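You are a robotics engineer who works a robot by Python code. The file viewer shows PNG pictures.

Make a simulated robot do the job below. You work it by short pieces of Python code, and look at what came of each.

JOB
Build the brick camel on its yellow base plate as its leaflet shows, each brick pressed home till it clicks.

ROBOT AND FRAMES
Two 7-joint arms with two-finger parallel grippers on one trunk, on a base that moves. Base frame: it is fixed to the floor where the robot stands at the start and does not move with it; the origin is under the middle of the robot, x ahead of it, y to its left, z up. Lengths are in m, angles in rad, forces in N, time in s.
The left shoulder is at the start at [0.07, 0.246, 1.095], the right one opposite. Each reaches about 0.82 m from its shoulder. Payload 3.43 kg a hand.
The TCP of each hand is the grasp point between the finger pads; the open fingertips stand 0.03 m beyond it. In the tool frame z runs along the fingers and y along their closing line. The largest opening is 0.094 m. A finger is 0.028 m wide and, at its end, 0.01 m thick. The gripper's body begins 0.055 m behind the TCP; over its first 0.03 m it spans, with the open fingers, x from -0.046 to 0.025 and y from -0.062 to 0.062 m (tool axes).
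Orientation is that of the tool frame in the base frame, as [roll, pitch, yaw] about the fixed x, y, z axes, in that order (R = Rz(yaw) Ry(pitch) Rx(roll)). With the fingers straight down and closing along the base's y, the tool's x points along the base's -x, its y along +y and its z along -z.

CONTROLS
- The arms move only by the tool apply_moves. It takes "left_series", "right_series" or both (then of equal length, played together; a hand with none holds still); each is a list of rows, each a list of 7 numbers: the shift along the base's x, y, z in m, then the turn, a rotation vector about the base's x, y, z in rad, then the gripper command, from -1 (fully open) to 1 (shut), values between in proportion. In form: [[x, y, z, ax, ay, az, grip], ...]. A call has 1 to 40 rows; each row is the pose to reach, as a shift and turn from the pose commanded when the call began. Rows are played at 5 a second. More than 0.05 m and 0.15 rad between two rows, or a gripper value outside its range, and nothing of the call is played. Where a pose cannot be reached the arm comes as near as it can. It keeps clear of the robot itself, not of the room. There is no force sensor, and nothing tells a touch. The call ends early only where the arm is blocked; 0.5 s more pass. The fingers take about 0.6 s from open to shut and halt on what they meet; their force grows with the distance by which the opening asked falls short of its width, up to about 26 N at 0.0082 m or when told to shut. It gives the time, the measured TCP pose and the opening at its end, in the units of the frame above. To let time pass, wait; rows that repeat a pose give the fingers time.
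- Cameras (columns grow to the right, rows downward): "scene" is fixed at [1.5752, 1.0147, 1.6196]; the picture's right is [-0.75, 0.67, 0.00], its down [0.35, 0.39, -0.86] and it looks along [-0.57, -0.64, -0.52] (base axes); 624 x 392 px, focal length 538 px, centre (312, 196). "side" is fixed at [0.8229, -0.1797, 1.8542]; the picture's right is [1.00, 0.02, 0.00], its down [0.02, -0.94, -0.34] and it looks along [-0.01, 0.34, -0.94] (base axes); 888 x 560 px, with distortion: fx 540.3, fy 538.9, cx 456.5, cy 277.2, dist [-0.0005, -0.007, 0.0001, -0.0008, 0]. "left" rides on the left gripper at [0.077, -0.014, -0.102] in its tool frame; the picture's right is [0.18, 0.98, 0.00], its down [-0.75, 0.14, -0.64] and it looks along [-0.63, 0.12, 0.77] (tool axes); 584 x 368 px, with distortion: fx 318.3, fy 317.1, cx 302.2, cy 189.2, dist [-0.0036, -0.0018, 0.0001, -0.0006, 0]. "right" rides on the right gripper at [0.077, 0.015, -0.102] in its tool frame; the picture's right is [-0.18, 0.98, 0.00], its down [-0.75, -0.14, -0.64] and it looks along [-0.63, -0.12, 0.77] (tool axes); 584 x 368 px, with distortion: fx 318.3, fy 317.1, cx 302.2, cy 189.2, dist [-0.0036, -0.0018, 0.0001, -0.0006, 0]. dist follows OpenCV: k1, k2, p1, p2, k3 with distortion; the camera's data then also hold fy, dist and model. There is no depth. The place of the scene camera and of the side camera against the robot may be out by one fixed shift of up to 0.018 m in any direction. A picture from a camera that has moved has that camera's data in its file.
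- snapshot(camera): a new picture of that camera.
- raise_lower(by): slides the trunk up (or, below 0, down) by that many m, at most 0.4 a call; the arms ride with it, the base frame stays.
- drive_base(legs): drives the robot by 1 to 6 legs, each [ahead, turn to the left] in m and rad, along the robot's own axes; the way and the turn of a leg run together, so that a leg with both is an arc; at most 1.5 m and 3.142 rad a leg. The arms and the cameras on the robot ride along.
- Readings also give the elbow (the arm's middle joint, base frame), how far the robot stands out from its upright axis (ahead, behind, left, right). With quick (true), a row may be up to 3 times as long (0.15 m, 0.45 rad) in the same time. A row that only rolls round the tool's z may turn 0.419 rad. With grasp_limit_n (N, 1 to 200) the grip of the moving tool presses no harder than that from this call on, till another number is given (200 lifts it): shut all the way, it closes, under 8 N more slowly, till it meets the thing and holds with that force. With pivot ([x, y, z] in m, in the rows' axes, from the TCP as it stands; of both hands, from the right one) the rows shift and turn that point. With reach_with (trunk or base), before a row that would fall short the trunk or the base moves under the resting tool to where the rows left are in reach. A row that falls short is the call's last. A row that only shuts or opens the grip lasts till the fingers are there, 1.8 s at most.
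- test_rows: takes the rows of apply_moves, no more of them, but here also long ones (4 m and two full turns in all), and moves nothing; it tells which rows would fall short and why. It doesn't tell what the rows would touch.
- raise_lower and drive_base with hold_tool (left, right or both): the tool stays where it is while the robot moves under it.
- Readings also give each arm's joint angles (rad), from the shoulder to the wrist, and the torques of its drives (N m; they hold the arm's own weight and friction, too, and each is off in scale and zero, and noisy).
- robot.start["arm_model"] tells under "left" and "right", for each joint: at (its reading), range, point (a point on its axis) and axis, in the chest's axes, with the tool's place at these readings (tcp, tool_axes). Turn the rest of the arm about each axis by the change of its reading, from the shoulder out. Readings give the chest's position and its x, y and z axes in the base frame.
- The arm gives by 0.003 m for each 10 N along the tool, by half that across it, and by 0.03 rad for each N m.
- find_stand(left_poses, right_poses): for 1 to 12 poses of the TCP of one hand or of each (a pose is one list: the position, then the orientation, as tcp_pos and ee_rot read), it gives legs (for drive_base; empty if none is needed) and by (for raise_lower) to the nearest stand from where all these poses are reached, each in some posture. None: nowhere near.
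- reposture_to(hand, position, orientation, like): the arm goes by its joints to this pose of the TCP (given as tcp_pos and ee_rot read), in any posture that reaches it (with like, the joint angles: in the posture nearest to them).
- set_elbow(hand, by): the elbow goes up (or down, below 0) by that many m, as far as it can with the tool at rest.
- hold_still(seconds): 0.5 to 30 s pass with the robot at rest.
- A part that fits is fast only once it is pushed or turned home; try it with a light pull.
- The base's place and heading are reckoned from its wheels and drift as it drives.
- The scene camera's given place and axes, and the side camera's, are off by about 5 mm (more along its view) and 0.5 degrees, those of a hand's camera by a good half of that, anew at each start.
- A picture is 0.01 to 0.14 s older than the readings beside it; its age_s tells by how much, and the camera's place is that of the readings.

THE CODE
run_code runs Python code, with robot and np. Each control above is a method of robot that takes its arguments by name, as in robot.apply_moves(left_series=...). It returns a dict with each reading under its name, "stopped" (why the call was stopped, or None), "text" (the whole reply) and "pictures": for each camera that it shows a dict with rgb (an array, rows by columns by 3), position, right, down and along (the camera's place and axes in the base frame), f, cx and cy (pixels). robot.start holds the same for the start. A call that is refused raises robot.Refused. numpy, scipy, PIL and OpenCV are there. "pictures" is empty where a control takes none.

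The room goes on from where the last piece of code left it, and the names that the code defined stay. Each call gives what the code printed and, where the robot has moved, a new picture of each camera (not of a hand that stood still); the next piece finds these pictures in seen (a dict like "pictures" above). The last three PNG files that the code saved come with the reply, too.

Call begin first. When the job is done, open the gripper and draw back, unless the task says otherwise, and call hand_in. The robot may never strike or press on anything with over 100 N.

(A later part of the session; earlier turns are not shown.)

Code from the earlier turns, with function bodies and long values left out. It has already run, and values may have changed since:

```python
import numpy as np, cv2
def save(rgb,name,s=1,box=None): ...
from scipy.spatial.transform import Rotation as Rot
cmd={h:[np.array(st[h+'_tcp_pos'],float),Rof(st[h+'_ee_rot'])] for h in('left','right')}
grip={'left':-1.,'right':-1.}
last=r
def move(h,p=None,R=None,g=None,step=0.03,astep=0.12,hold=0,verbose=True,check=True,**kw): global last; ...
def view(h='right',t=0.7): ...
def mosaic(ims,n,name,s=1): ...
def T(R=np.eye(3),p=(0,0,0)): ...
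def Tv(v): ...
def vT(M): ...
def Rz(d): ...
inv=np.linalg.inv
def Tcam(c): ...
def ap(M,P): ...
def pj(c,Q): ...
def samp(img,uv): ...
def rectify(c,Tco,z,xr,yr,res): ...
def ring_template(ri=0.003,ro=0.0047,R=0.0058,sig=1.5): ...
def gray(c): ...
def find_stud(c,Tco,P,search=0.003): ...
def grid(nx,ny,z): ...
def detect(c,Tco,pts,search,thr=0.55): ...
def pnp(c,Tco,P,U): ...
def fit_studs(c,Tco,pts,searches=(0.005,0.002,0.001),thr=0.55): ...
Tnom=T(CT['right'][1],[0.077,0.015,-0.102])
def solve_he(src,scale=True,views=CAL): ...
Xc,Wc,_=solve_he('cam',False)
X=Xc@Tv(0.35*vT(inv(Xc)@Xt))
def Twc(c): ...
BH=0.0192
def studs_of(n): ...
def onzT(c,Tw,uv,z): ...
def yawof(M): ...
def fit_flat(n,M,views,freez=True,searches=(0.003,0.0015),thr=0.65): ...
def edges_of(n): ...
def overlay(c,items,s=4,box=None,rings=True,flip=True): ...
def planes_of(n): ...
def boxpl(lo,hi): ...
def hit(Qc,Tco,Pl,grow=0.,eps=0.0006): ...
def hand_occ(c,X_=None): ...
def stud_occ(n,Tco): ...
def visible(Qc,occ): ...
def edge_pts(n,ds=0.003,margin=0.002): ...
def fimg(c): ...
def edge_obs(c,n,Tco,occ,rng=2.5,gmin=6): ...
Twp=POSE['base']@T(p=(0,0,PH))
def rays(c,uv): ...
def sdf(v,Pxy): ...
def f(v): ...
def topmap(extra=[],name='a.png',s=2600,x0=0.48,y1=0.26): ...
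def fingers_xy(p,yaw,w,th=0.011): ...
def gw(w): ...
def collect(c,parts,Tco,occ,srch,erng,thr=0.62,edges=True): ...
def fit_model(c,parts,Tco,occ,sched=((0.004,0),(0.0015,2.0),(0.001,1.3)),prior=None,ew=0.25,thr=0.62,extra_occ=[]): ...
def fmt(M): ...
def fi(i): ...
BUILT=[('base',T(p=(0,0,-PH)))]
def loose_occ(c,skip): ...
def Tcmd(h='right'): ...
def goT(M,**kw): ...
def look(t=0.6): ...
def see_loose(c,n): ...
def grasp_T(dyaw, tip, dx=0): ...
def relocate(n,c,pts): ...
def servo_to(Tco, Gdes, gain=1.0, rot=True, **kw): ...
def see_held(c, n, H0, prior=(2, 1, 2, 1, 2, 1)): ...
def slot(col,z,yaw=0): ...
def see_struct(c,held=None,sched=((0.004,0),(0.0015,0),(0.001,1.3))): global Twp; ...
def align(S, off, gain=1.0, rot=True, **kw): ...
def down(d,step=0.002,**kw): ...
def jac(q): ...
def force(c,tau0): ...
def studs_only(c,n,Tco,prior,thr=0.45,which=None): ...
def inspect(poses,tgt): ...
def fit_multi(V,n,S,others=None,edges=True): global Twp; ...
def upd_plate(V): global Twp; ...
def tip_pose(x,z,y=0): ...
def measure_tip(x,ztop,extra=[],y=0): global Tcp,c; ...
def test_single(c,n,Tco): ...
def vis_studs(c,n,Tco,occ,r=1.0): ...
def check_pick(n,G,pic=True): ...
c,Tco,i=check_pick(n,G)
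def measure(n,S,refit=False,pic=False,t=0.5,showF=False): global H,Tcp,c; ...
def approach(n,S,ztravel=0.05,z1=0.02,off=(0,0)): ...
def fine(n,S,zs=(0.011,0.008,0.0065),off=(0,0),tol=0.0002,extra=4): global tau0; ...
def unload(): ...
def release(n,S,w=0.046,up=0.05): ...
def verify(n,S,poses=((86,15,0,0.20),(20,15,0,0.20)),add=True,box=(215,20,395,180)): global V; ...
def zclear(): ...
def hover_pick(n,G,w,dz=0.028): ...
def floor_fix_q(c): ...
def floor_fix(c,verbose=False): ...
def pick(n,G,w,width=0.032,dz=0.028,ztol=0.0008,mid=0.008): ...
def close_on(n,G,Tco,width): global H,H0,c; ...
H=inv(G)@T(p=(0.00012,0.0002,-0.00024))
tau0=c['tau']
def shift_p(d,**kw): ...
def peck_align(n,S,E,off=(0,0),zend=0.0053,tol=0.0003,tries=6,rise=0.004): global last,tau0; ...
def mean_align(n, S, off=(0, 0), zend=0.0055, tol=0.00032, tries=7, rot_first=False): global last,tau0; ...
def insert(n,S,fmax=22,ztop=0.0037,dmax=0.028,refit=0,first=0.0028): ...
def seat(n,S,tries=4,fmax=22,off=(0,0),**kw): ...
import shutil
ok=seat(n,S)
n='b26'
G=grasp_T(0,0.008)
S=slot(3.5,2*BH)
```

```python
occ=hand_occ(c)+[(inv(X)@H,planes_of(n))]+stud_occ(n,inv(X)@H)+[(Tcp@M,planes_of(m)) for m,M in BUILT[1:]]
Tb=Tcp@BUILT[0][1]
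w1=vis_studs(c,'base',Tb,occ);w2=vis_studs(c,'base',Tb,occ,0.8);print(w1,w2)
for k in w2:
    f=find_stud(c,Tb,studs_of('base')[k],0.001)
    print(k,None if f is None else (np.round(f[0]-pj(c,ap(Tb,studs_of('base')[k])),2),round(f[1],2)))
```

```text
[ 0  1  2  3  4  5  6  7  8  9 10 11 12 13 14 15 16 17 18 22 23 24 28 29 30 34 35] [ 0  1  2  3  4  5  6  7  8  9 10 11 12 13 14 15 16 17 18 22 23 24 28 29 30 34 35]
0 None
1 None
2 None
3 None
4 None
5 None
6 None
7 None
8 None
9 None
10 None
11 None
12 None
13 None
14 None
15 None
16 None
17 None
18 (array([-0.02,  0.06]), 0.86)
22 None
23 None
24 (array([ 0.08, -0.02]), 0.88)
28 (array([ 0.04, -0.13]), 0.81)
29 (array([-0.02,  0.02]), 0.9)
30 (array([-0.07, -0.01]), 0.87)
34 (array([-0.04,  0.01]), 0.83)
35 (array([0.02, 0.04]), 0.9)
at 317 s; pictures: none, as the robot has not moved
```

```python
def hand_occ(c,X_=None):
    w=c['w']/2; Tct=inv(X)
    o=[(Tct,boxpl((-.046,-.07,-.09),(.026,.07,-.053)))]
    for s in(1,-1):
        for (z0,z1,t0,t1) in((0.0,0.030,0,0.0095),(-0.06,0.008,-0.001,0.015)):
            ys=sorted([s*(w+t0),s*(w+t1)]);o.append((Tct,boxpl((-.014,ys[0],z0),(.014,ys[1],z1))))
    return o
def Twc(c): return Tcam(c)@inv(Tnom)@Xc
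def see_struct(c,held=None,sched=((0.004,0),(0.0015,0),(0.001,0))):
    occ=hand_occ(c)
    if held: occ=occ+[(inv(X)@held[1],planes_of(held[0]))]+stud_occ(held[0],inv(X)@held[1])
    return fit_model(c,BUILT,inv(c['Tw'])@Twp,occ,sched=sched,thr=0.72,ew=0.12,prior=[10,10,1.5,0.15,0.15,5])
im=overlay(c,[],3,flip=False)
for Tco_,Pl in hand_occ(c)[1:]:
    hi=Pl[[0,2,4],3];lo=-Pl[[1,3,5],3]
    pts=np.array([[x,y,z] for x in(lo[0],hi[0]) for y in(lo[1],hi[1]) for z in(lo[2],hi[2])])
    uv=(pj(c,ap(Tco_,pts))+.5)*3
    cv2.polylines(im,[cv2.convexHull(uv.astype(np.int32))],True,(255,0,255),1)
save(im[::-1,::-1],'a.png')
H=H@T(Rot.from_euler('y',-0.25,degrees=True).as_matrix(),(0,0,0.0001));H0=H.copy()
E=measure(n,S);align(S,(0,0,0.008),step=0.005)
ok=seat(n,S,fmax=34,dmax=0.032);print(ok)
```

```text
part-slot xyz mm [ 0.08  0.81 10.96] rot deg [-0.16 -0.4  -0.13] | tool-cmd [-0.1  0.5 -0.2] | st 9 0.03  
  part-slot xyz mm [ 0.28 -0.54  8.46] rot deg [-0.01 -0.06  0.34] | tool-cmd [ 0.1 -0.1  0.2] | st 9 0.03  
  part-slot xyz mm [-0.31 -0.19  4.93] rot deg [0.08 0.01 0.36] | tool-cmd [-0.2 -0.3 -0.3] | st 9 0.04  
  part-slot xyz mm [ 0.16 -0.17  3.22] rot deg [ 0.04 -0.04  0.08] | tool-cmd [ 0.3 -0.3  0.8] | st 9 0.03 F [0.7 0.6 1.8] 
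  part-slot xyz mm [ 0.17 -0.14  2.92] rot deg [-0.08 -0.02  0.09] | tool-cmd [ 0.3 -0.2  2.5] | st 9 0.04 F [ 0.1 -1.1  6.8] 
  part-slot xyz mm [ 0.15 -0.11  2.83] rot deg [-0.18 -0.06  0.07] | tool-cmd [ 0.3 -0.1  4.4] | st 9 0.03 F [ 0.4 -1.2  8.4] 
  part-slot xyz mm [ 0.15 -0.13  2.61] rot deg [-0.32 -0.13  0.07] | tool-cmd [0.2 0.  7.1] | st 9 0.04 F [ 0.8 -1.8 13.5] 
  part-slot xyz mm [ 0.24 -0.14  2.26] rot deg [-0.54 -0.07  0.05] | tool-cmd [0.3 0.2 9.8] | st 9 0.05 F [ 2.5 -3.8 19.1] 
  part-slot xyz mm [ 0.24 -0.19 -0.38] rot deg [-0.42 -0.09  0.05] | tool-cmd [ 0.3  0.  10.2] | st 9 0.04 F [ 2.3 -4.2 18.1] 
  part-slot xyz mm [ 0.21 -0.16 -0.38] rot deg [-0.45 -0.13  0.05] | tool-cmd [ 0.3  0.1 13.2] | st 9 0.04 F [ 2.8 -2.2 22.3] 
  part-slot xyz mm [ 0.28 -0.21 -0.62] rot deg [-0.53 -0.19  0.  ] | tool-cmd [ 0.3  0.1 15.9] | st 9 0.05 F [ 1.3 -4.1 28.9] 
  part-slot xyz mm [ 0.45 -0.32 -0.95] rot deg [-0.6  -0.26  0.02] | tool-cmd [ 0.4  0.  18.6] | st 9 0.09 F [-0.4 -4.8 34.4] 
True
at 330 s; pictures: scene, right, left, side, a.png
```

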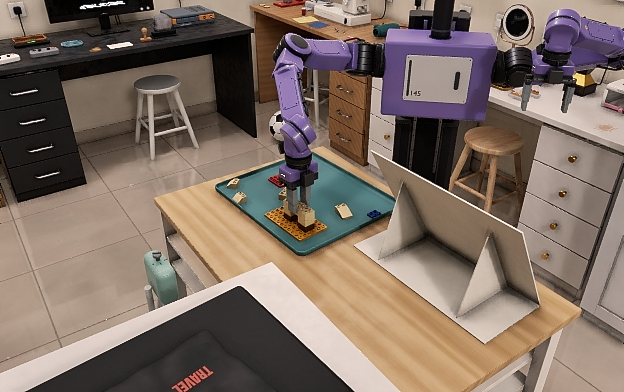

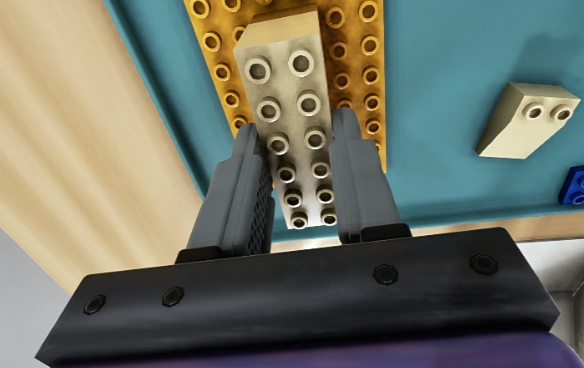

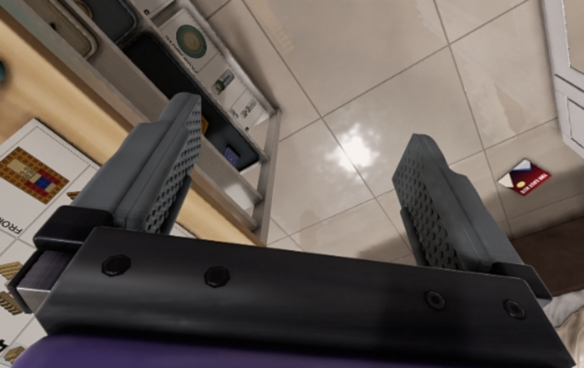

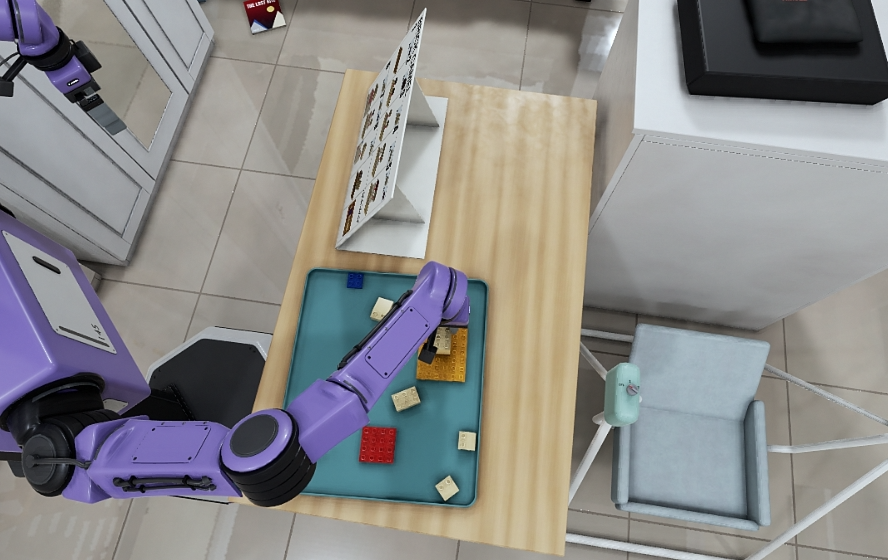

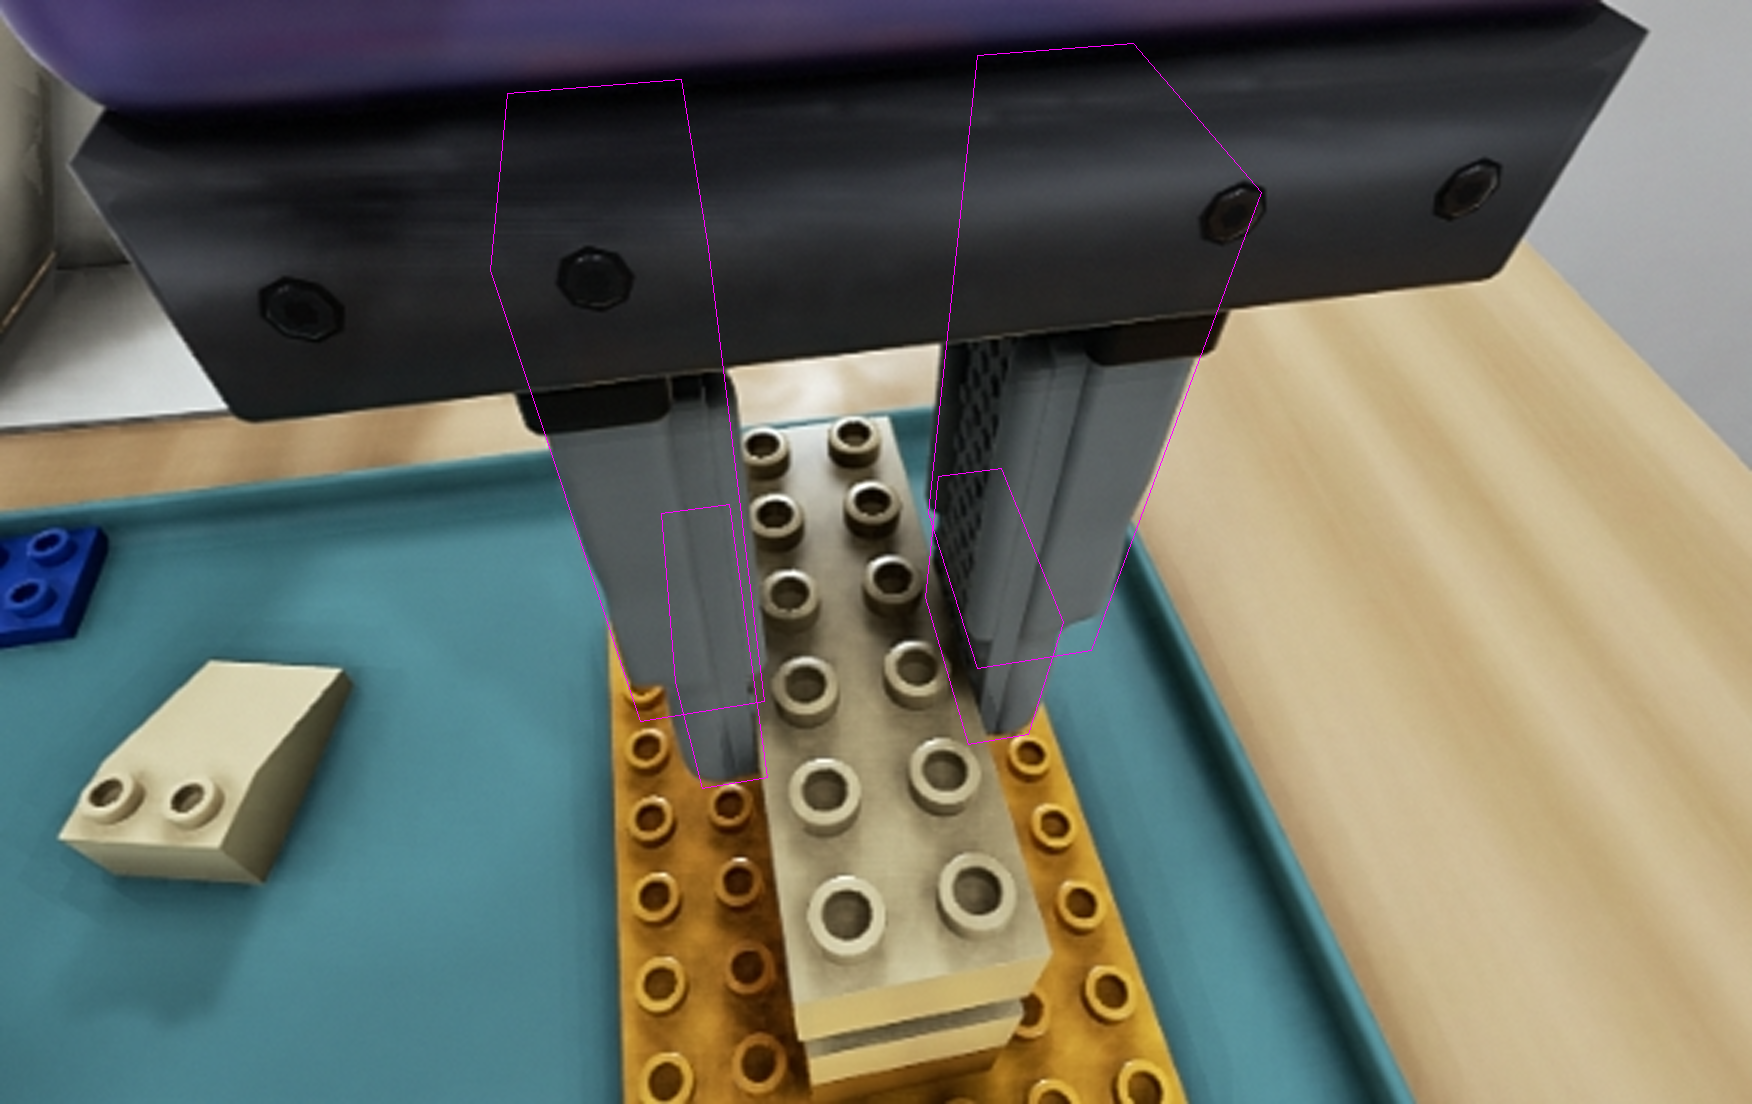

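```python
release(n,S);M=verify(n,S,poses=((86,15,0,0.21),(5,25,0,0.22)),box=(195,10,415,190))
```

```text
b26 vs slot xyz mm [-0.04 -0.29 -0.2 ] rot deg [ 0.16 -0.11  0.04] studs [12, 12]
plate [0.8005 0.071  0.7905] 86.70421246454785
at 339 s; pictures: scene, right, left, side
```

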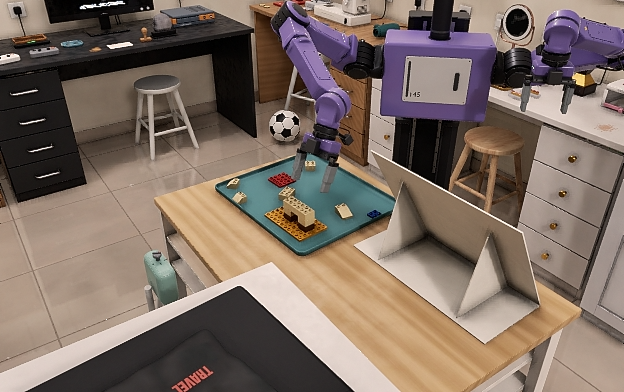

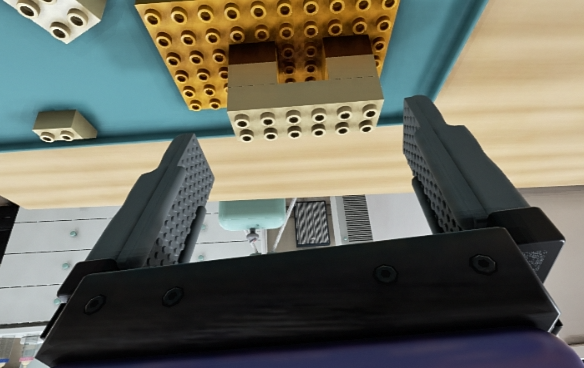

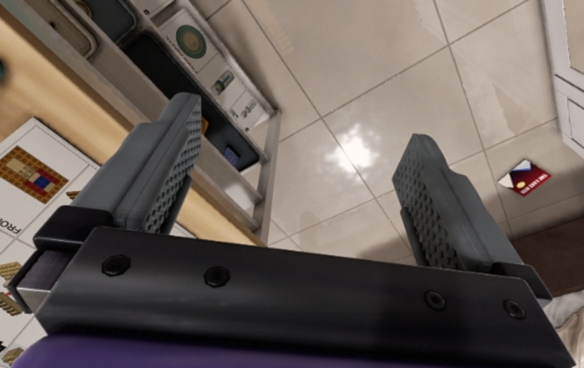

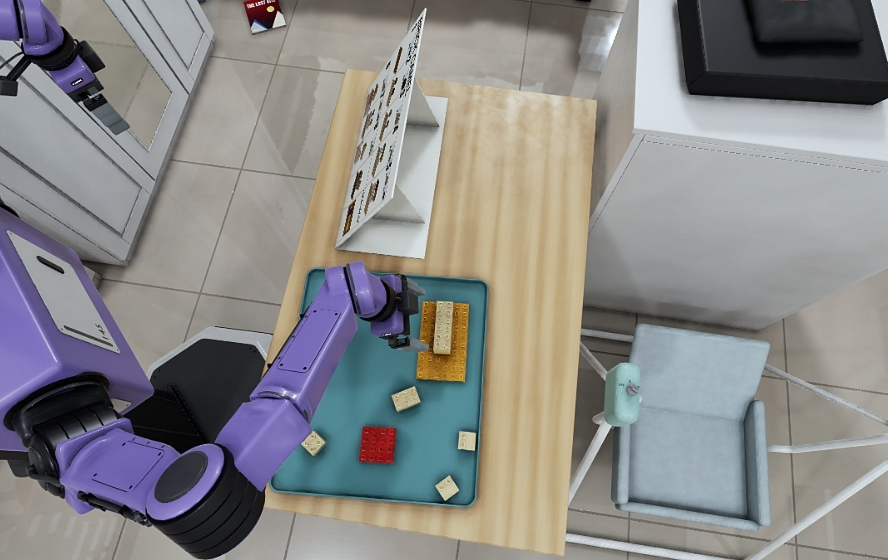

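```python
n='red';G=grasp_T(0,0.0003)
pick(n,G,0.080,width=0.064,ztol=0.0005,dz=0.025,mid=0.006)
S=slot(2.5,3*BH)
E=approach(n,S);align(S,(0,0,0.011),step=0.005);E=measure(n,S,refit=1,pic='b.png')
```

```text
floor fix dz -0.47
   red moved xyz mm [0.51 0.07 0.01] rot deg [ 0.    0.   -0.01] scores [0.9  0.91 0.92 0.94] res 0.03
   tool vs grasp xyz mm [-0.43  0.22 26.32] rot deg [-0.08 -0.2  -0.05]
   floor fix dz -0.11
   red moved xyz mm [ 0.82  1.19 -0.  ] rot deg [ 0.   -0.    0.08] scores [0.89 0.91 0.92 0.94] res 0.03
   tool vs grasp xyz mm [ 0.51 -0.51  5.05] rot deg [ 0.23  0.22 -0.06]
   floor fix dz 0.59
   red moved xyz mm [-1.24 -1.57 -0.01] rot deg [ 0.    0.   -0.03] scores [0.9  0.89 0.89 0.93] res 0.04
   tool vs grasp xyz mm [-0.63 -0.53  0.35] rot deg [ 0.16  0.23 -0.11]
  closed w 0.0628 H xyz mm [ 0.63  0.2  -0.35] rot deg [ 0.   -0.23  0.  ] | seen xyz mm [ 0.7   0.19 -0.12] rot deg [-0.05 -0.32  0.13] [0.9  0.9  0.9  0.94] res 0.07
  lifted w 0.0628 xyz mm [ 0.73  0.18 -0.16] rot deg [-0.04 -0.39  0.14] [0.91 0.91 0.91 0.94] res 0.07
  part-slot xyz mm [-0.13 -0.36 20.19] rot deg [-0.09  0.05 -0.05] | tool-cmd [-0.1 -0.3  0.2] | st 6 0.02   held xyz mm [-0.01 -0.01  0.24] rot deg [-0.11 -0.12  0.1 ]
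  part-slot xyz mm [-0.02  0.39 11.15] rot deg [-0.06  0.07 -0.06] | tool-cmd [-0.1  0.1  0.3] | st 6 0.02   held xyz mm [-0.02 -0.01  0.23] rot deg [-0.11 -0.08  0.09]
at 358 s; pictures: scene, right, side, a.png, b.png
```

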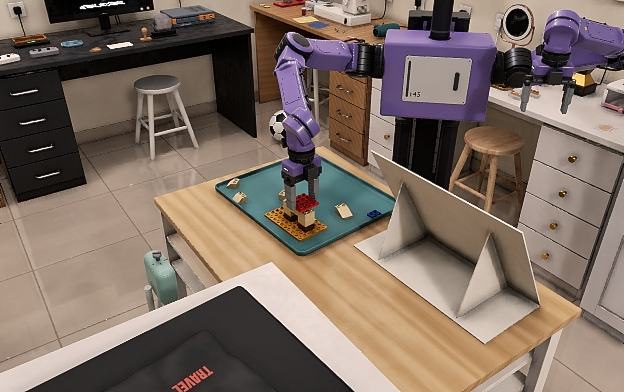

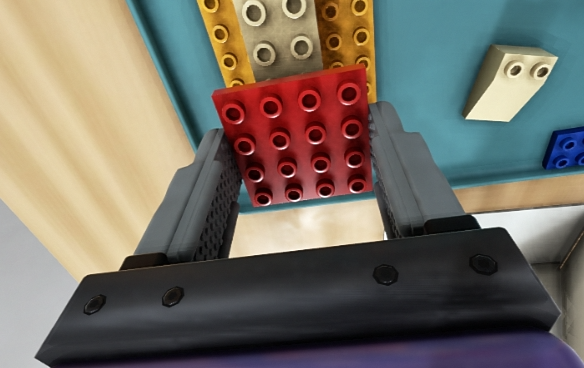

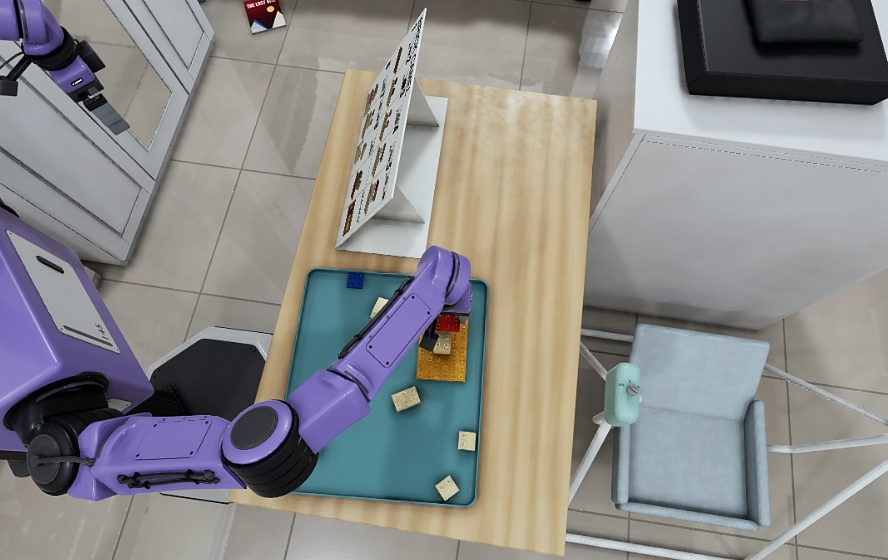

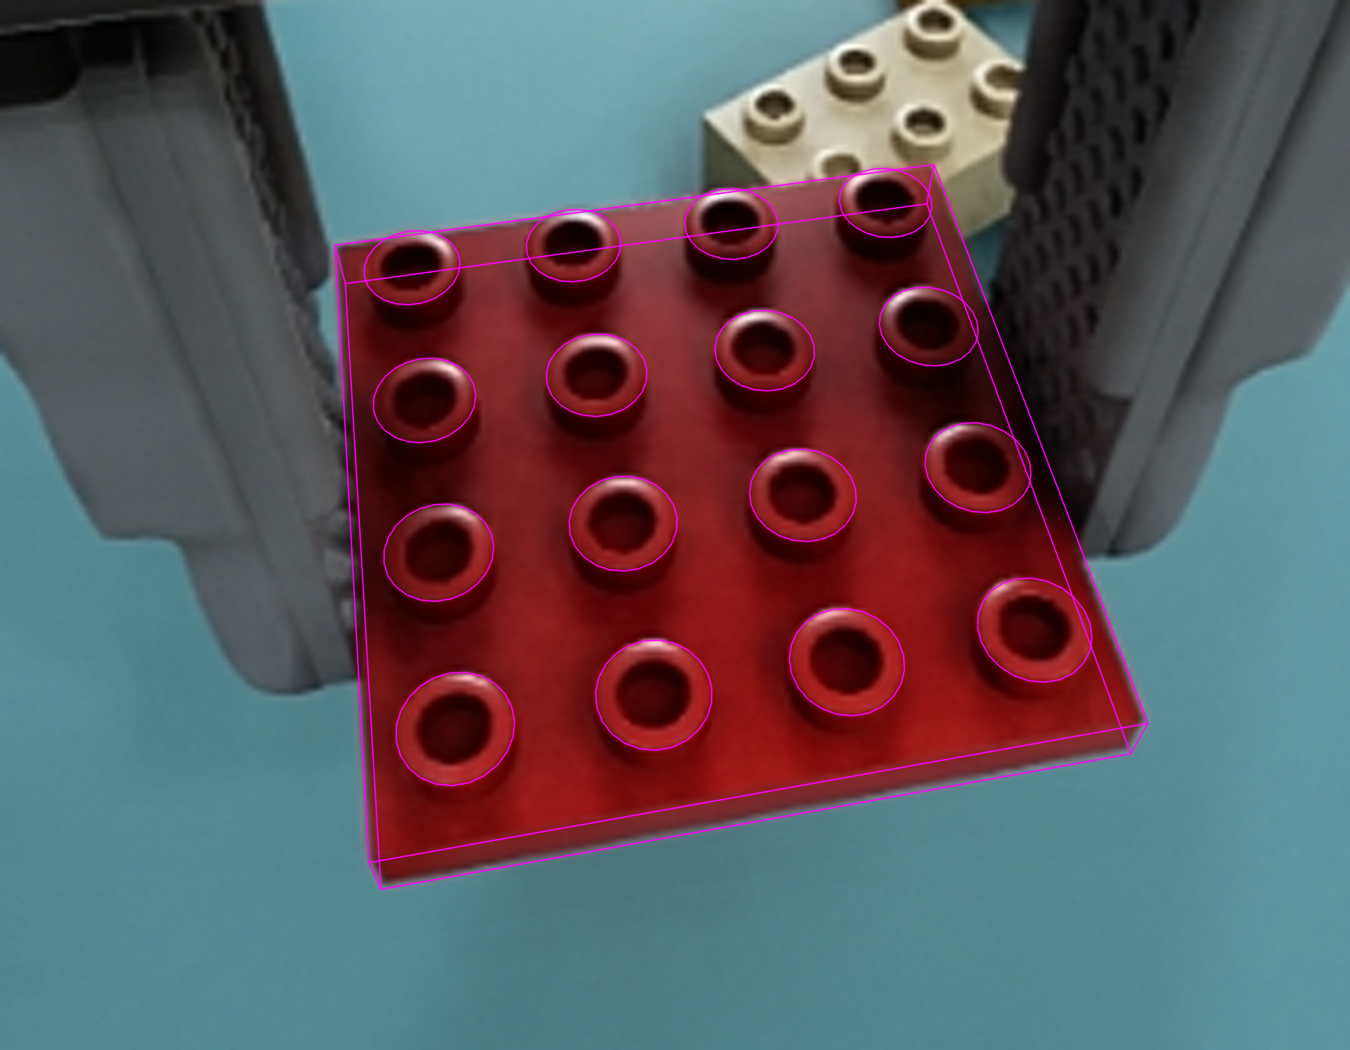

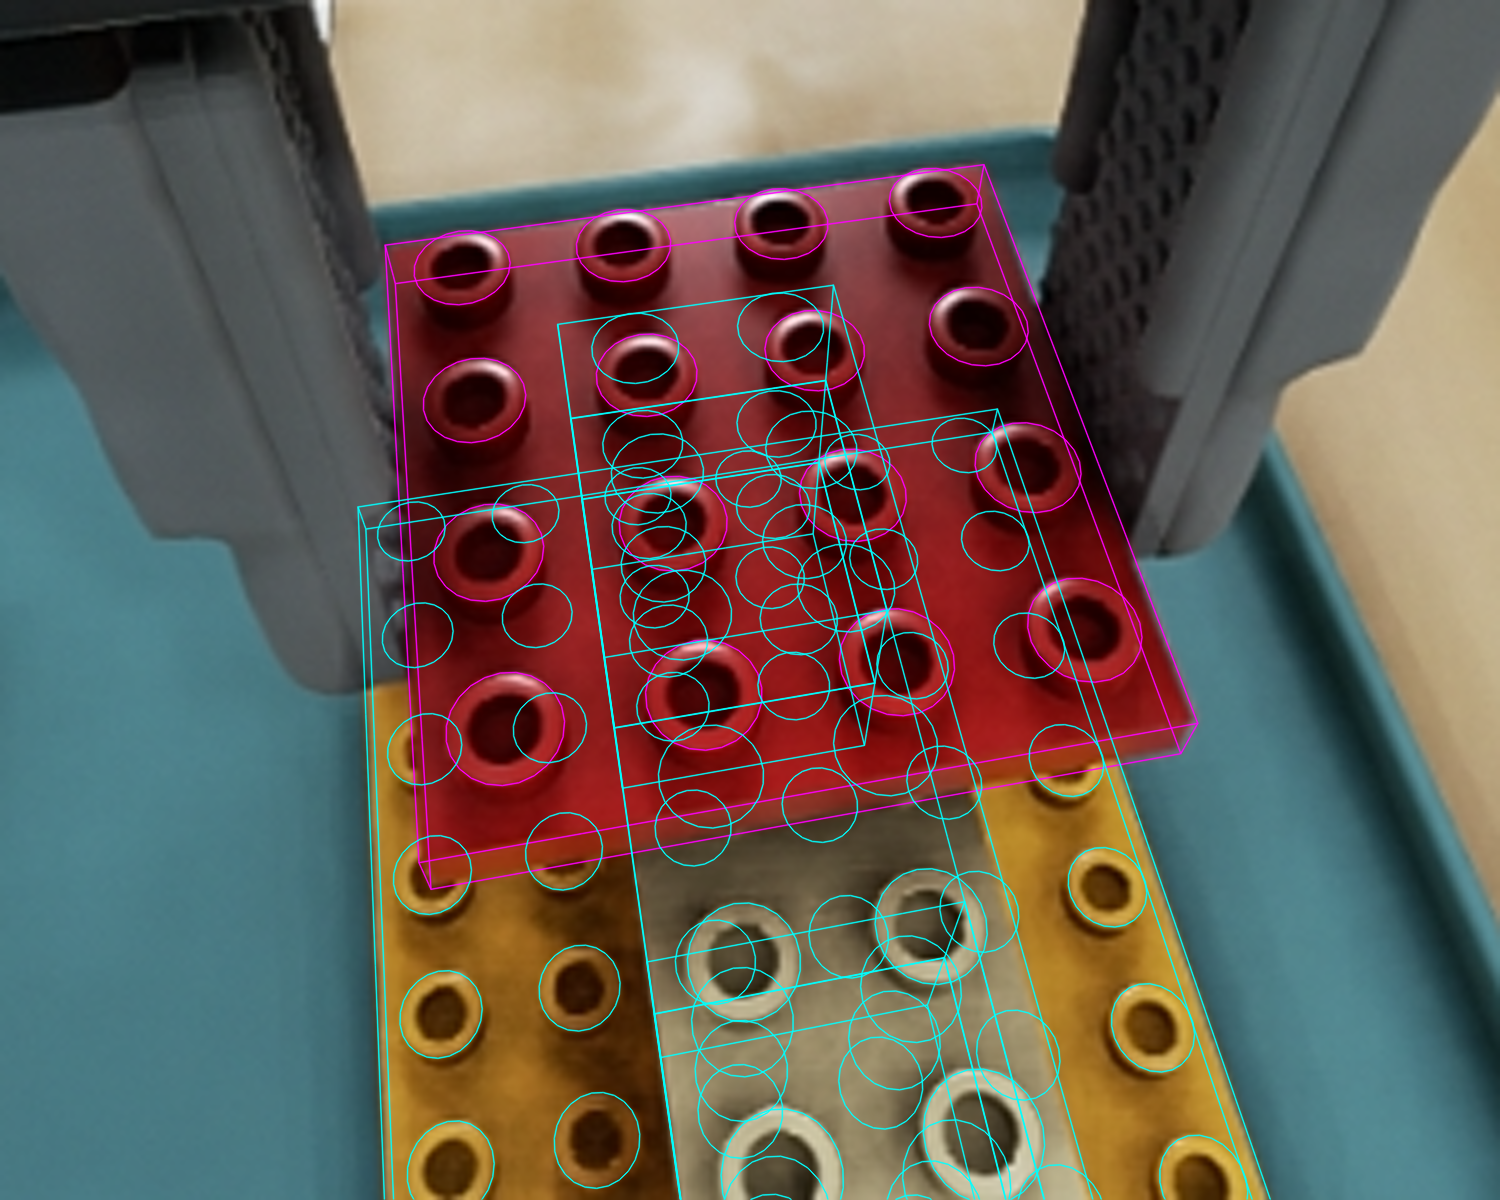

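```python
ok=seat(n,S,fmax=28,dmax=0.03);print(ok)
E=measure(n,S,refit=1)
if ok:
    release(n,S,w=0.08);M=verify(n,S,poses=((86,15,0,0.21),(5,25,0,0.22)),box=(195,10,415,190))
    shutil.copy('a.png','v1.png')
```

```text
part-slot xyz mm [-0.04  0.38 11.11] rot deg [-0.06  0.06 -0.07] | tool-cmd [-0.1  0.1  0.3] | st 6 0.03  
  part-slot xyz mm [0.19 0.12 5.29] rot deg [-0.08  0.08 -0.04] | tool-cmd [0.1 0.2 0.1] | st 6 0.04  
  part-slot xyz mm [ 0.24 -0.02  3.16] rot deg [-0.08  0.07 -0.04] | tool-cmd [0.1 0.1 0.8] | st 6 0.03 F [0.6 0.1 0.1] 
  part-slot xyz mm [0.23 0.   2.81] rot deg [-0.14  0.03 -0.06] | tool-cmd [0.1 0.1 2.4] | st 6 0.02 F [ 0.2 -0.8  4.1] 
  part-slot xyz mm [ 0.26 -0.02  2.59] rot deg [-0.23  0.02 -0.06] | tool-cmd [0.1 0.2 4.2] | st 6 0.03 F [ 0.6 -0.5  7.3] 
  part-slot xyz mm [ 0.26 -0.03  2.39] rot deg [-0.36 -0.03 -0.07] | tool-cmd [0.1 0.2 7. ] | st 6 0.03 F [ 0.6 -1.3 12.8] 
  part-slot xyz mm [ 0.24 -0.03  2.3 ] rot deg [-0.51 -0.12 -0.09] | tool-cmd [0.  0.3 9.9] | st 6 0.03 F [ 1.4 -2.3 17.6] 
  part-slot xyz mm [ 0.25 -0.03  2.08] rot deg [-0.58 -0.17 -0.1 ] | tool-cmd [ 0.   0.3 12.7] | st 6 0.02 F [ 1.3 -3.  21.4] 
  part-slot xyz mm [ 0.22 -0.03 -0.32] rot deg [-0.56 -0.18 -0.09] | tool-cmd [-0.   0.3 13.3] | st 6 0.04 F [ 3.2 -1.4 21.6] 
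  part-slot xyz mm [ 0.26 -0.04 -0.61] rot deg [-0.69 -0.22 -0.09] | tool-cmd [-0.   0.4 16. ] | st 6 0.04 F [ 4.  -1.  27.9] 
  part-slot xyz mm [ 0.27 -0.11 -1.48] rot deg [-0.89 -0.43 -0.09] | tool-cmd [-0.1  0.4 18.1] | st 6 0.04 F [ 2.8 -1.1 32.4] 
True
  part-slot xyz mm [ 0.27 -0.12 -1.48] rot deg [-0.87 -0.42 -0.09] | tool-cmd [-0.1  0.4 18.1] | st 6 0.05   held xyz mm [-0.06  0.04  1.04] rot deg [0.95 0.4  0.06]
red vs slot xyz mm [-0.05 -0.1  -0.07] rot deg [ 0.3   0.2  -0.13] studs [16, 16]
plate [0.8    0.0716 0.7905] 87.00745855984242
at 378 s; pictures: scene, right, side
```

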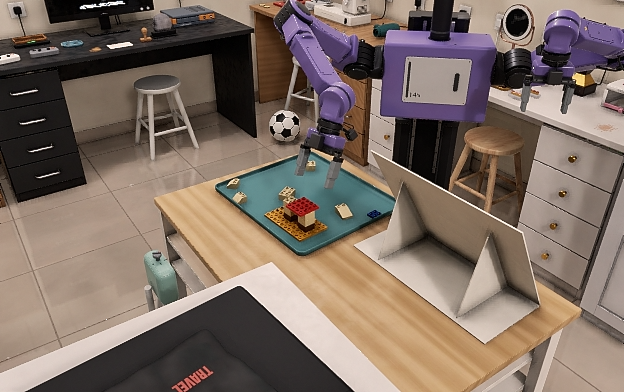

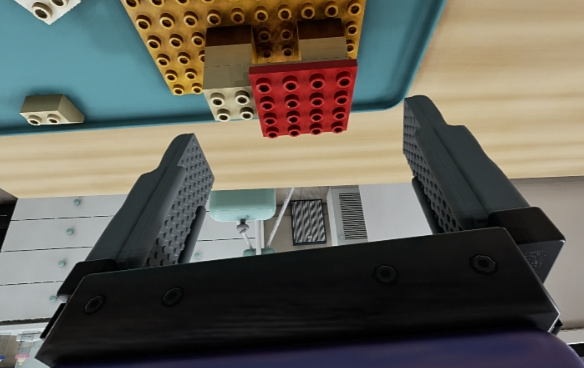

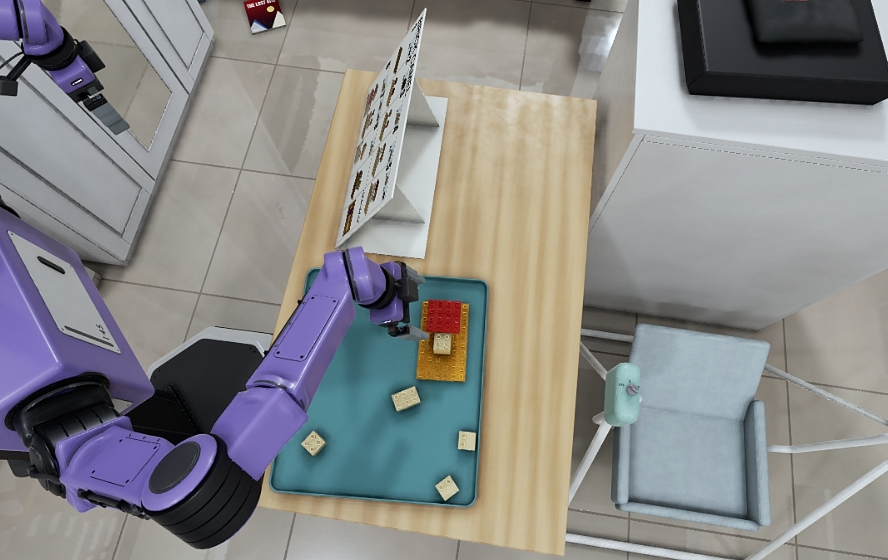

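```python
def mean_align(n,S,off=(0,0),zend=0.0055,tol=0.00032,tries=7,rise=0.002):
    global tau0,last
    aims=[]
    for k in range(tries):
        E=measure(n,S)
        e=E[:3,3]-np.r_[off,zend]
        if np.abs(e[:2]).max()<tol and -0.0009<e[2]<0.0007: break
        if E[2,3]>0.0047 or not aims: aims.append(cmd['right'][0]-Twp[:3,:3]@e)
        if k==tries-1: break
        a=np.mean(aims[-5:],0);d=a-cmd['right'][0]
        rows=[list(map(float,np.r_[d[0],d[1],d[2]+z,0,0,0,grip['right']])) for z in ((rise,rise/2,0) if rise else (0,))]
        last=robot.apply_moves(right_series=rows);cmd['right'][0]=a
    tau0=c['tau']
    return E
def seat(n,S,tries=4,fmax=22,off=(0,0),rise=0.002,zend=0.0055,**kw):
    for k in range(tries):
        mean_align(n,S,off=off,rise=rise,zend=zend)
        p=cmd['right'][0].copy()
        if insert(n,S,fmax=fmax,**kw): return True
        if measure(n,S)[2,3]<0.0037: return False
        move('right',p+[0,0,0.0004],step=0.003,verbose=False)
    return False
n='b23';G=grasp_T(0,0.008,dx=0.006)
pick(n,G,0.046)
S=slot(6,3*BH)
E=approach(n,S,off=(-0.0015,0));align(S,(-0.0015,0,0.011),step=0.005);E=measure(n,S,refit=1,pic='b.png')
```

```text
floor fix dz -0.20
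   b23 moved xyz mm [-0.71  0.94  0.01] rot deg [ 0.   -0.    0.28] scores [0.87 0.93 0.89 0.89] res 0.06
   tool vs grasp xyz mm [-1.39 -0.95 28.17] rot deg [ 0.12 -0.16 -0.14]
   floor fix dz -0.17
   b23 moved xyz mm [ 0.18 -0.66  0.  ] rot deg [ 0.   -0.   -0.07] scores [0.83 0.89 0.84 0.89] res 0.08
   tool vs grasp xyz mm [1.08 0.22 8.85] rot deg [ 0.08 -0.03 -0.15]
   floor fix dz -0.21
   b23 moved xyz mm [-0.58  0.48  0.  ] rot deg [ 0.  -0.   0.1] scores [0.81 0.88 0.84 0.88] res 0.06
   tool vs grasp xyz mm [ 1.03  0.15 -0.61] rot deg [ 0.04 -0.08 -0.26]
  closed w 0.0308 H xyz mm [-1.03  0.2   0.61] rot deg [0.   0.08 0.  ] | seen xyz mm [-0.85  0.22  0.68] rot deg [-0.   -0.22  0.21] [0.8  0.84 0.71 0.71] res 0.11
  lifted w 0.0308 xyz mm [-0.79  0.2   0.66] rot deg [-0.01 -0.34  0.21] [0.81 0.85 0.7  0.66] res 0.16
  part-slot xyz mm [-0.3   1.89 20.65] rot deg [-0.13  0.1   0.01] | tool-cmd [1.3 2.  0.6] | st 20 0.08   held xyz mm [0.05 0.02 0.11] rot deg [ 0.02 -0.21  0.14]
  part-slot xyz mm [-2.1  -0.3  11.02] rot deg [-0.24  0.06 -0.02] | tool-cmd [0.7 1.8 0.7] | st 17 0.06   held xyz mm [0.1  0.02 0.11] rot deg [ 0.03 -0.31  0.14]
at 396 s; pictures: scene, right, side, a.png, b.png
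```

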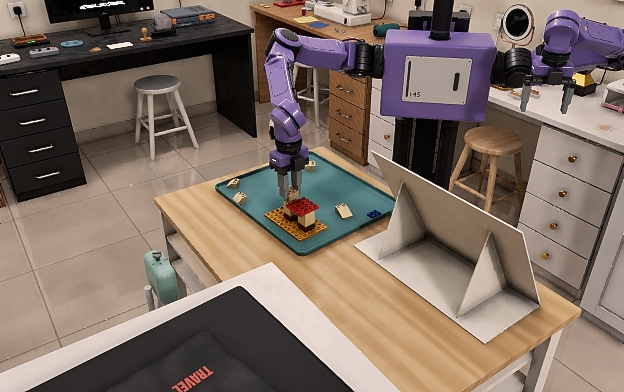

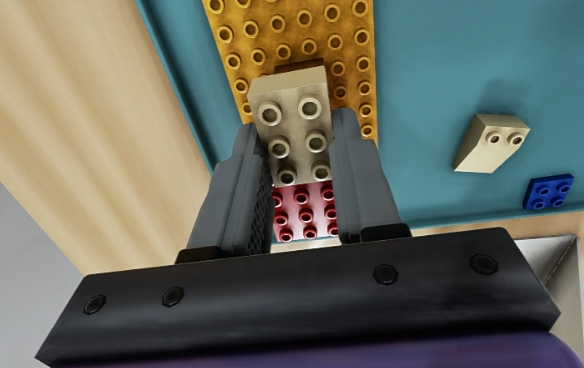

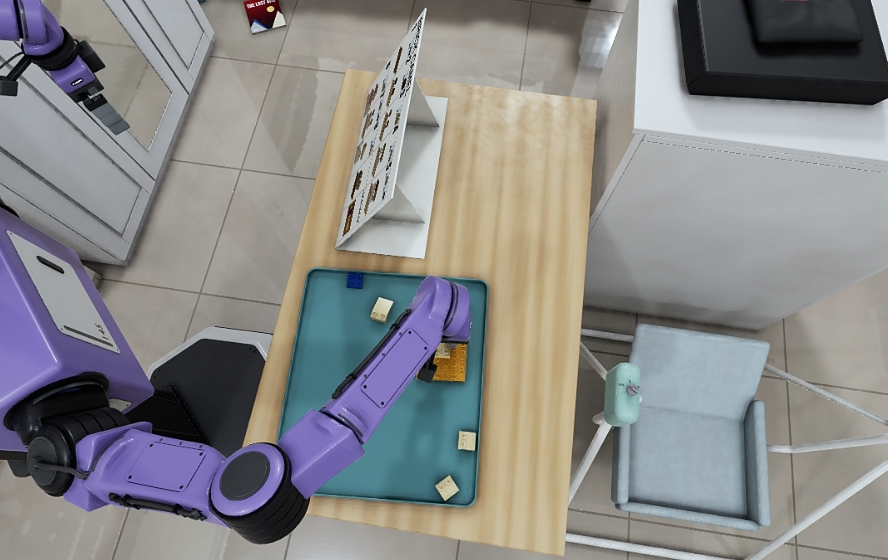

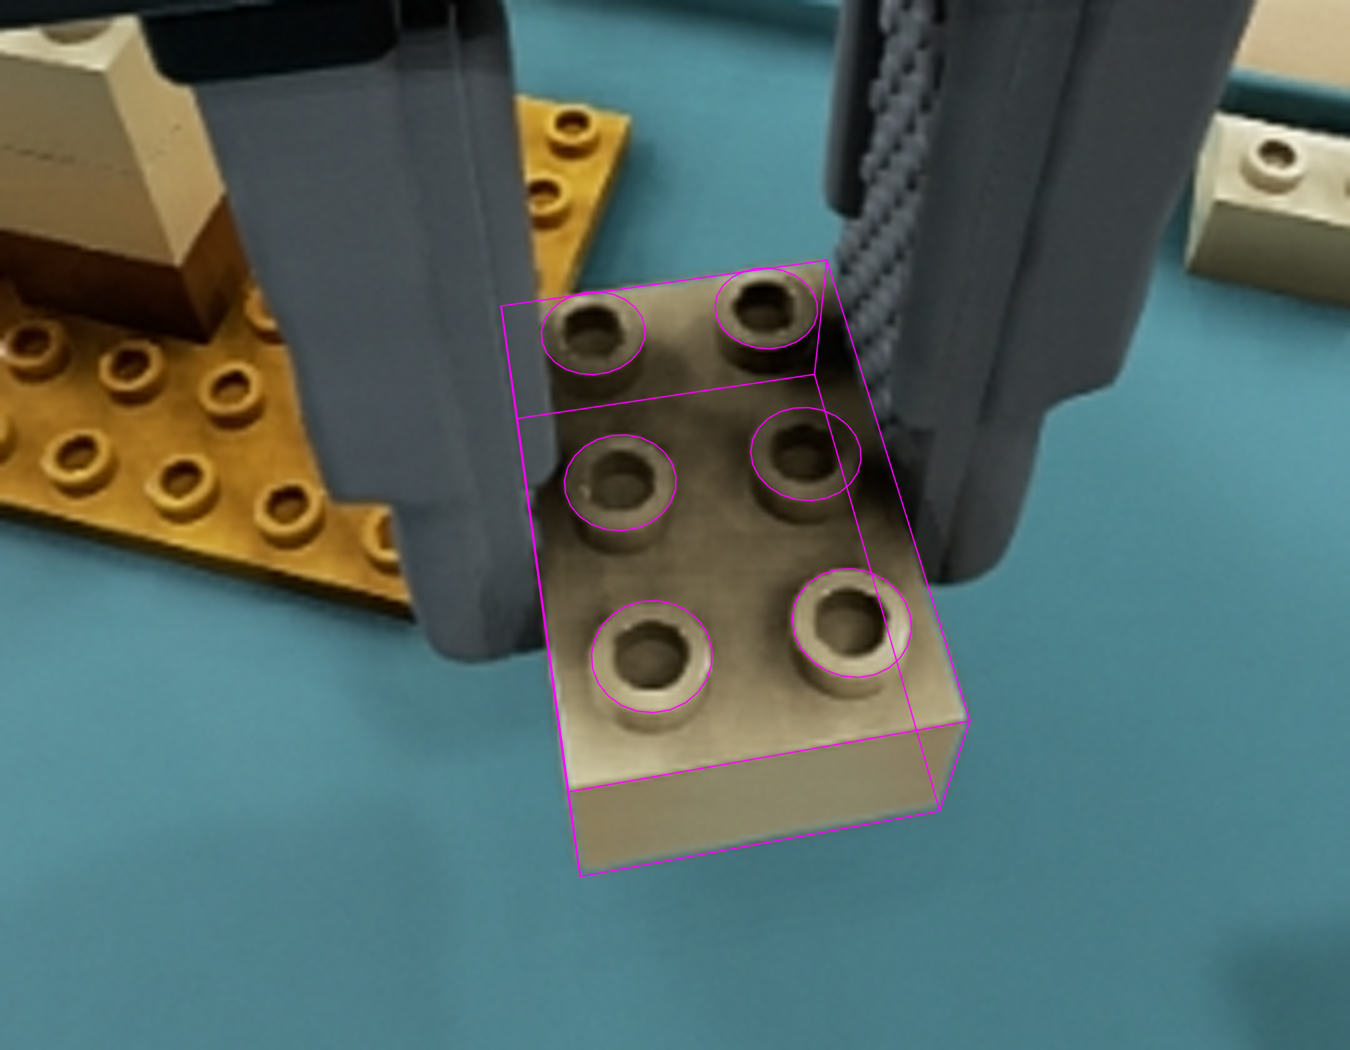

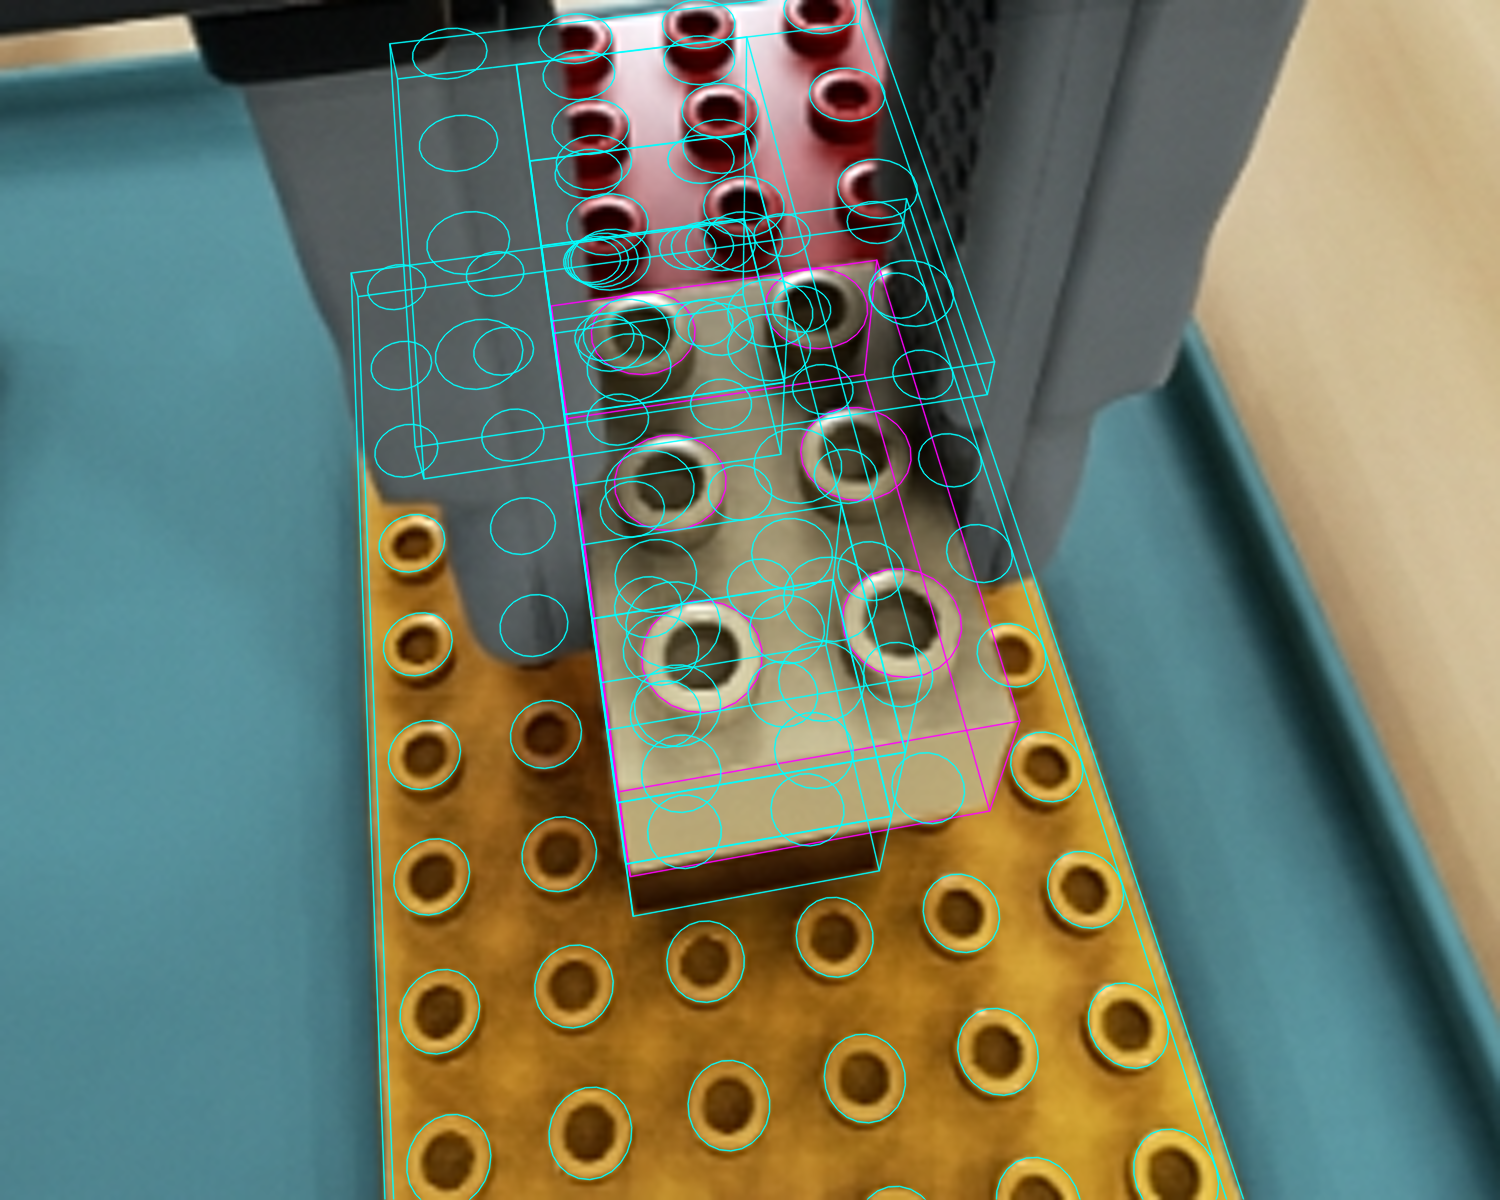

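```python
align(S,(-0.0013,0,0.0055),rot=False,step=0.002);E=measure(n,S)
ok=seat(n,S,fmax=18,off=(-0.0001,0),rise=0,zend=0.0054);print(ok)
E=measure(n,S,refit=1)
if ok:
    release(n,S);M=verify(n,S,poses=((86,15,0,0.21),(5,25,0,0.22)),box=(210,10,400,190))
```

```text
part-slot xyz mm [-1.01 -1.16  5.45] rot deg [-0.27  0.02  0.01] | tool-cmd [1.  0.8 0.6] | st 17 0.08  
  part-slot xyz mm [-1.08 -1.16  5.49] rot deg [-0.28 -0.   -0.  ] | tool-cmd [0.9 0.8 0.6] | st 17 0.09  
  part-slot xyz mm [-1.16 -0.23  5.24] rot deg [0.05 0.03 0.03] | tool-cmd [-0.1  0.3  0.5] | st 17 0.05  
  part-slot xyz mm [-0.15 -0.93  5.  ] rot deg [0.08 0.11 0.04] | tool-cmd [ 0.4 -0.5  0.2] | st 17 0.05  
  part-slot xyz mm [-0.17  0.07  5.57] rot deg [0.04 0.07 0.  ] | tool-cmd [0.3 0.2 0.6] | st 17 0.05  
  part-slot xyz mm [-0.55  0.31  3.81] rot deg [ 0.11 -0.01  0.05] | tool-cmd [-0.1  0.4  1.6] | st 16 0.04 F [0.2 0.2 2.1] 
  part-slot xyz mm [-0.53  0.32  3.84] rot deg [0.06 0.02 0.06] | tool-cmd [-0.1  0.5  3.7] | st 16 0.04 F [ 0.  -0.4  4.4] 
on top of the studs
  part-slot xyz mm [-0.53  0.34  3.83] rot deg [0.05 0.02 0.05] | tool-cmd [-0.1  0.5  3.7] | st 16 0.05  
  part-slot xyz mm [-0.44  0.19  5.68] rot deg [0.2  0.02 0.05] | tool-cmd [0.  0.3 0.3] | st 16 0.03  
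  part-slot xyz mm [ 0.49 -0.53  5.53] rot deg [0.18 0.07 0.06] | tool-cmd [ 0.6 -0.3  0.4] | st 16 0.03  
  part-slot xyz mm [-0.25  0.19  5.4 ] rot deg [ 0.02  0.06 -0.  ] | tool-cmd [0.2 0.3 0.4] | st 17 0.04  
  part-slot xyz mm [ 0.04 -0.36  3.14] rot deg [ 0.13 -0.    0.18] | tool-cmd [ 0.4 -0.3  0.9] | st 16 0.04 F [-0.7 -1.5  3. ] 
  part-slot xyz mm [ 0.08 -0.2   2.97] rot deg [-0.07  0.06  0.15] | tool-cmd [ 0.5 -0.   2.7] | st 17 0.06 F [ 0.6 -0.5  3.7] 
  part-slot xyz mm [ 0.07 -0.32  2.62] rot deg [0.02 0.09 0.19] | tool-cmd [ 0.5 -0.2  4.4] | st 16 0.04 F [-0.4 -2.3  7.4] 
  part-slot xyz mm [ 0.14 -0.36 -0.26] rot deg [0.04 0.07 0.2 ] | tool-cmd [ 0.6 -0.2  4.5] | st 16 0.05 F [ 0.8 -1.4  8.7] 
  part-slot xyz mm [ 0.11 -0.32 -0.26] rot deg [-0.02  0.03  0.19] | tool-cmd [ 0.5 -0.2  7.5] | st 16 0.05 F [ 1.8 -1.4 12.9] 
  part-slot xyz mm [ 0.12 -0.31 -0.28] rot deg [-0.03  0.02  0.19] | tool-cmd [ 0.5 -0.2 10.5] | st 16 0.05 F [ 2.3 -2.1 18.5] 
True
  part-slot xyz mm [ 0.13 -0.31 -0.28] rot deg [-0.04  0.03  0.19] | tool-cmd [ 0.6 -0.2 10.5] | st 16 0.05   held xyz mm [ 0.01 -0.    0.09] rot deg [ 0.05 -0.11  0.09]
b23 vs slot xyz mm [ 0.05 -0.39 -0.28] rot deg [-0.48 -0.01  0.14] studs [6, 6]
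plate [0.7996 0.071  0.7905] 86.7810714569997
at 422 s; pictures: scene, right, side, a.png
```

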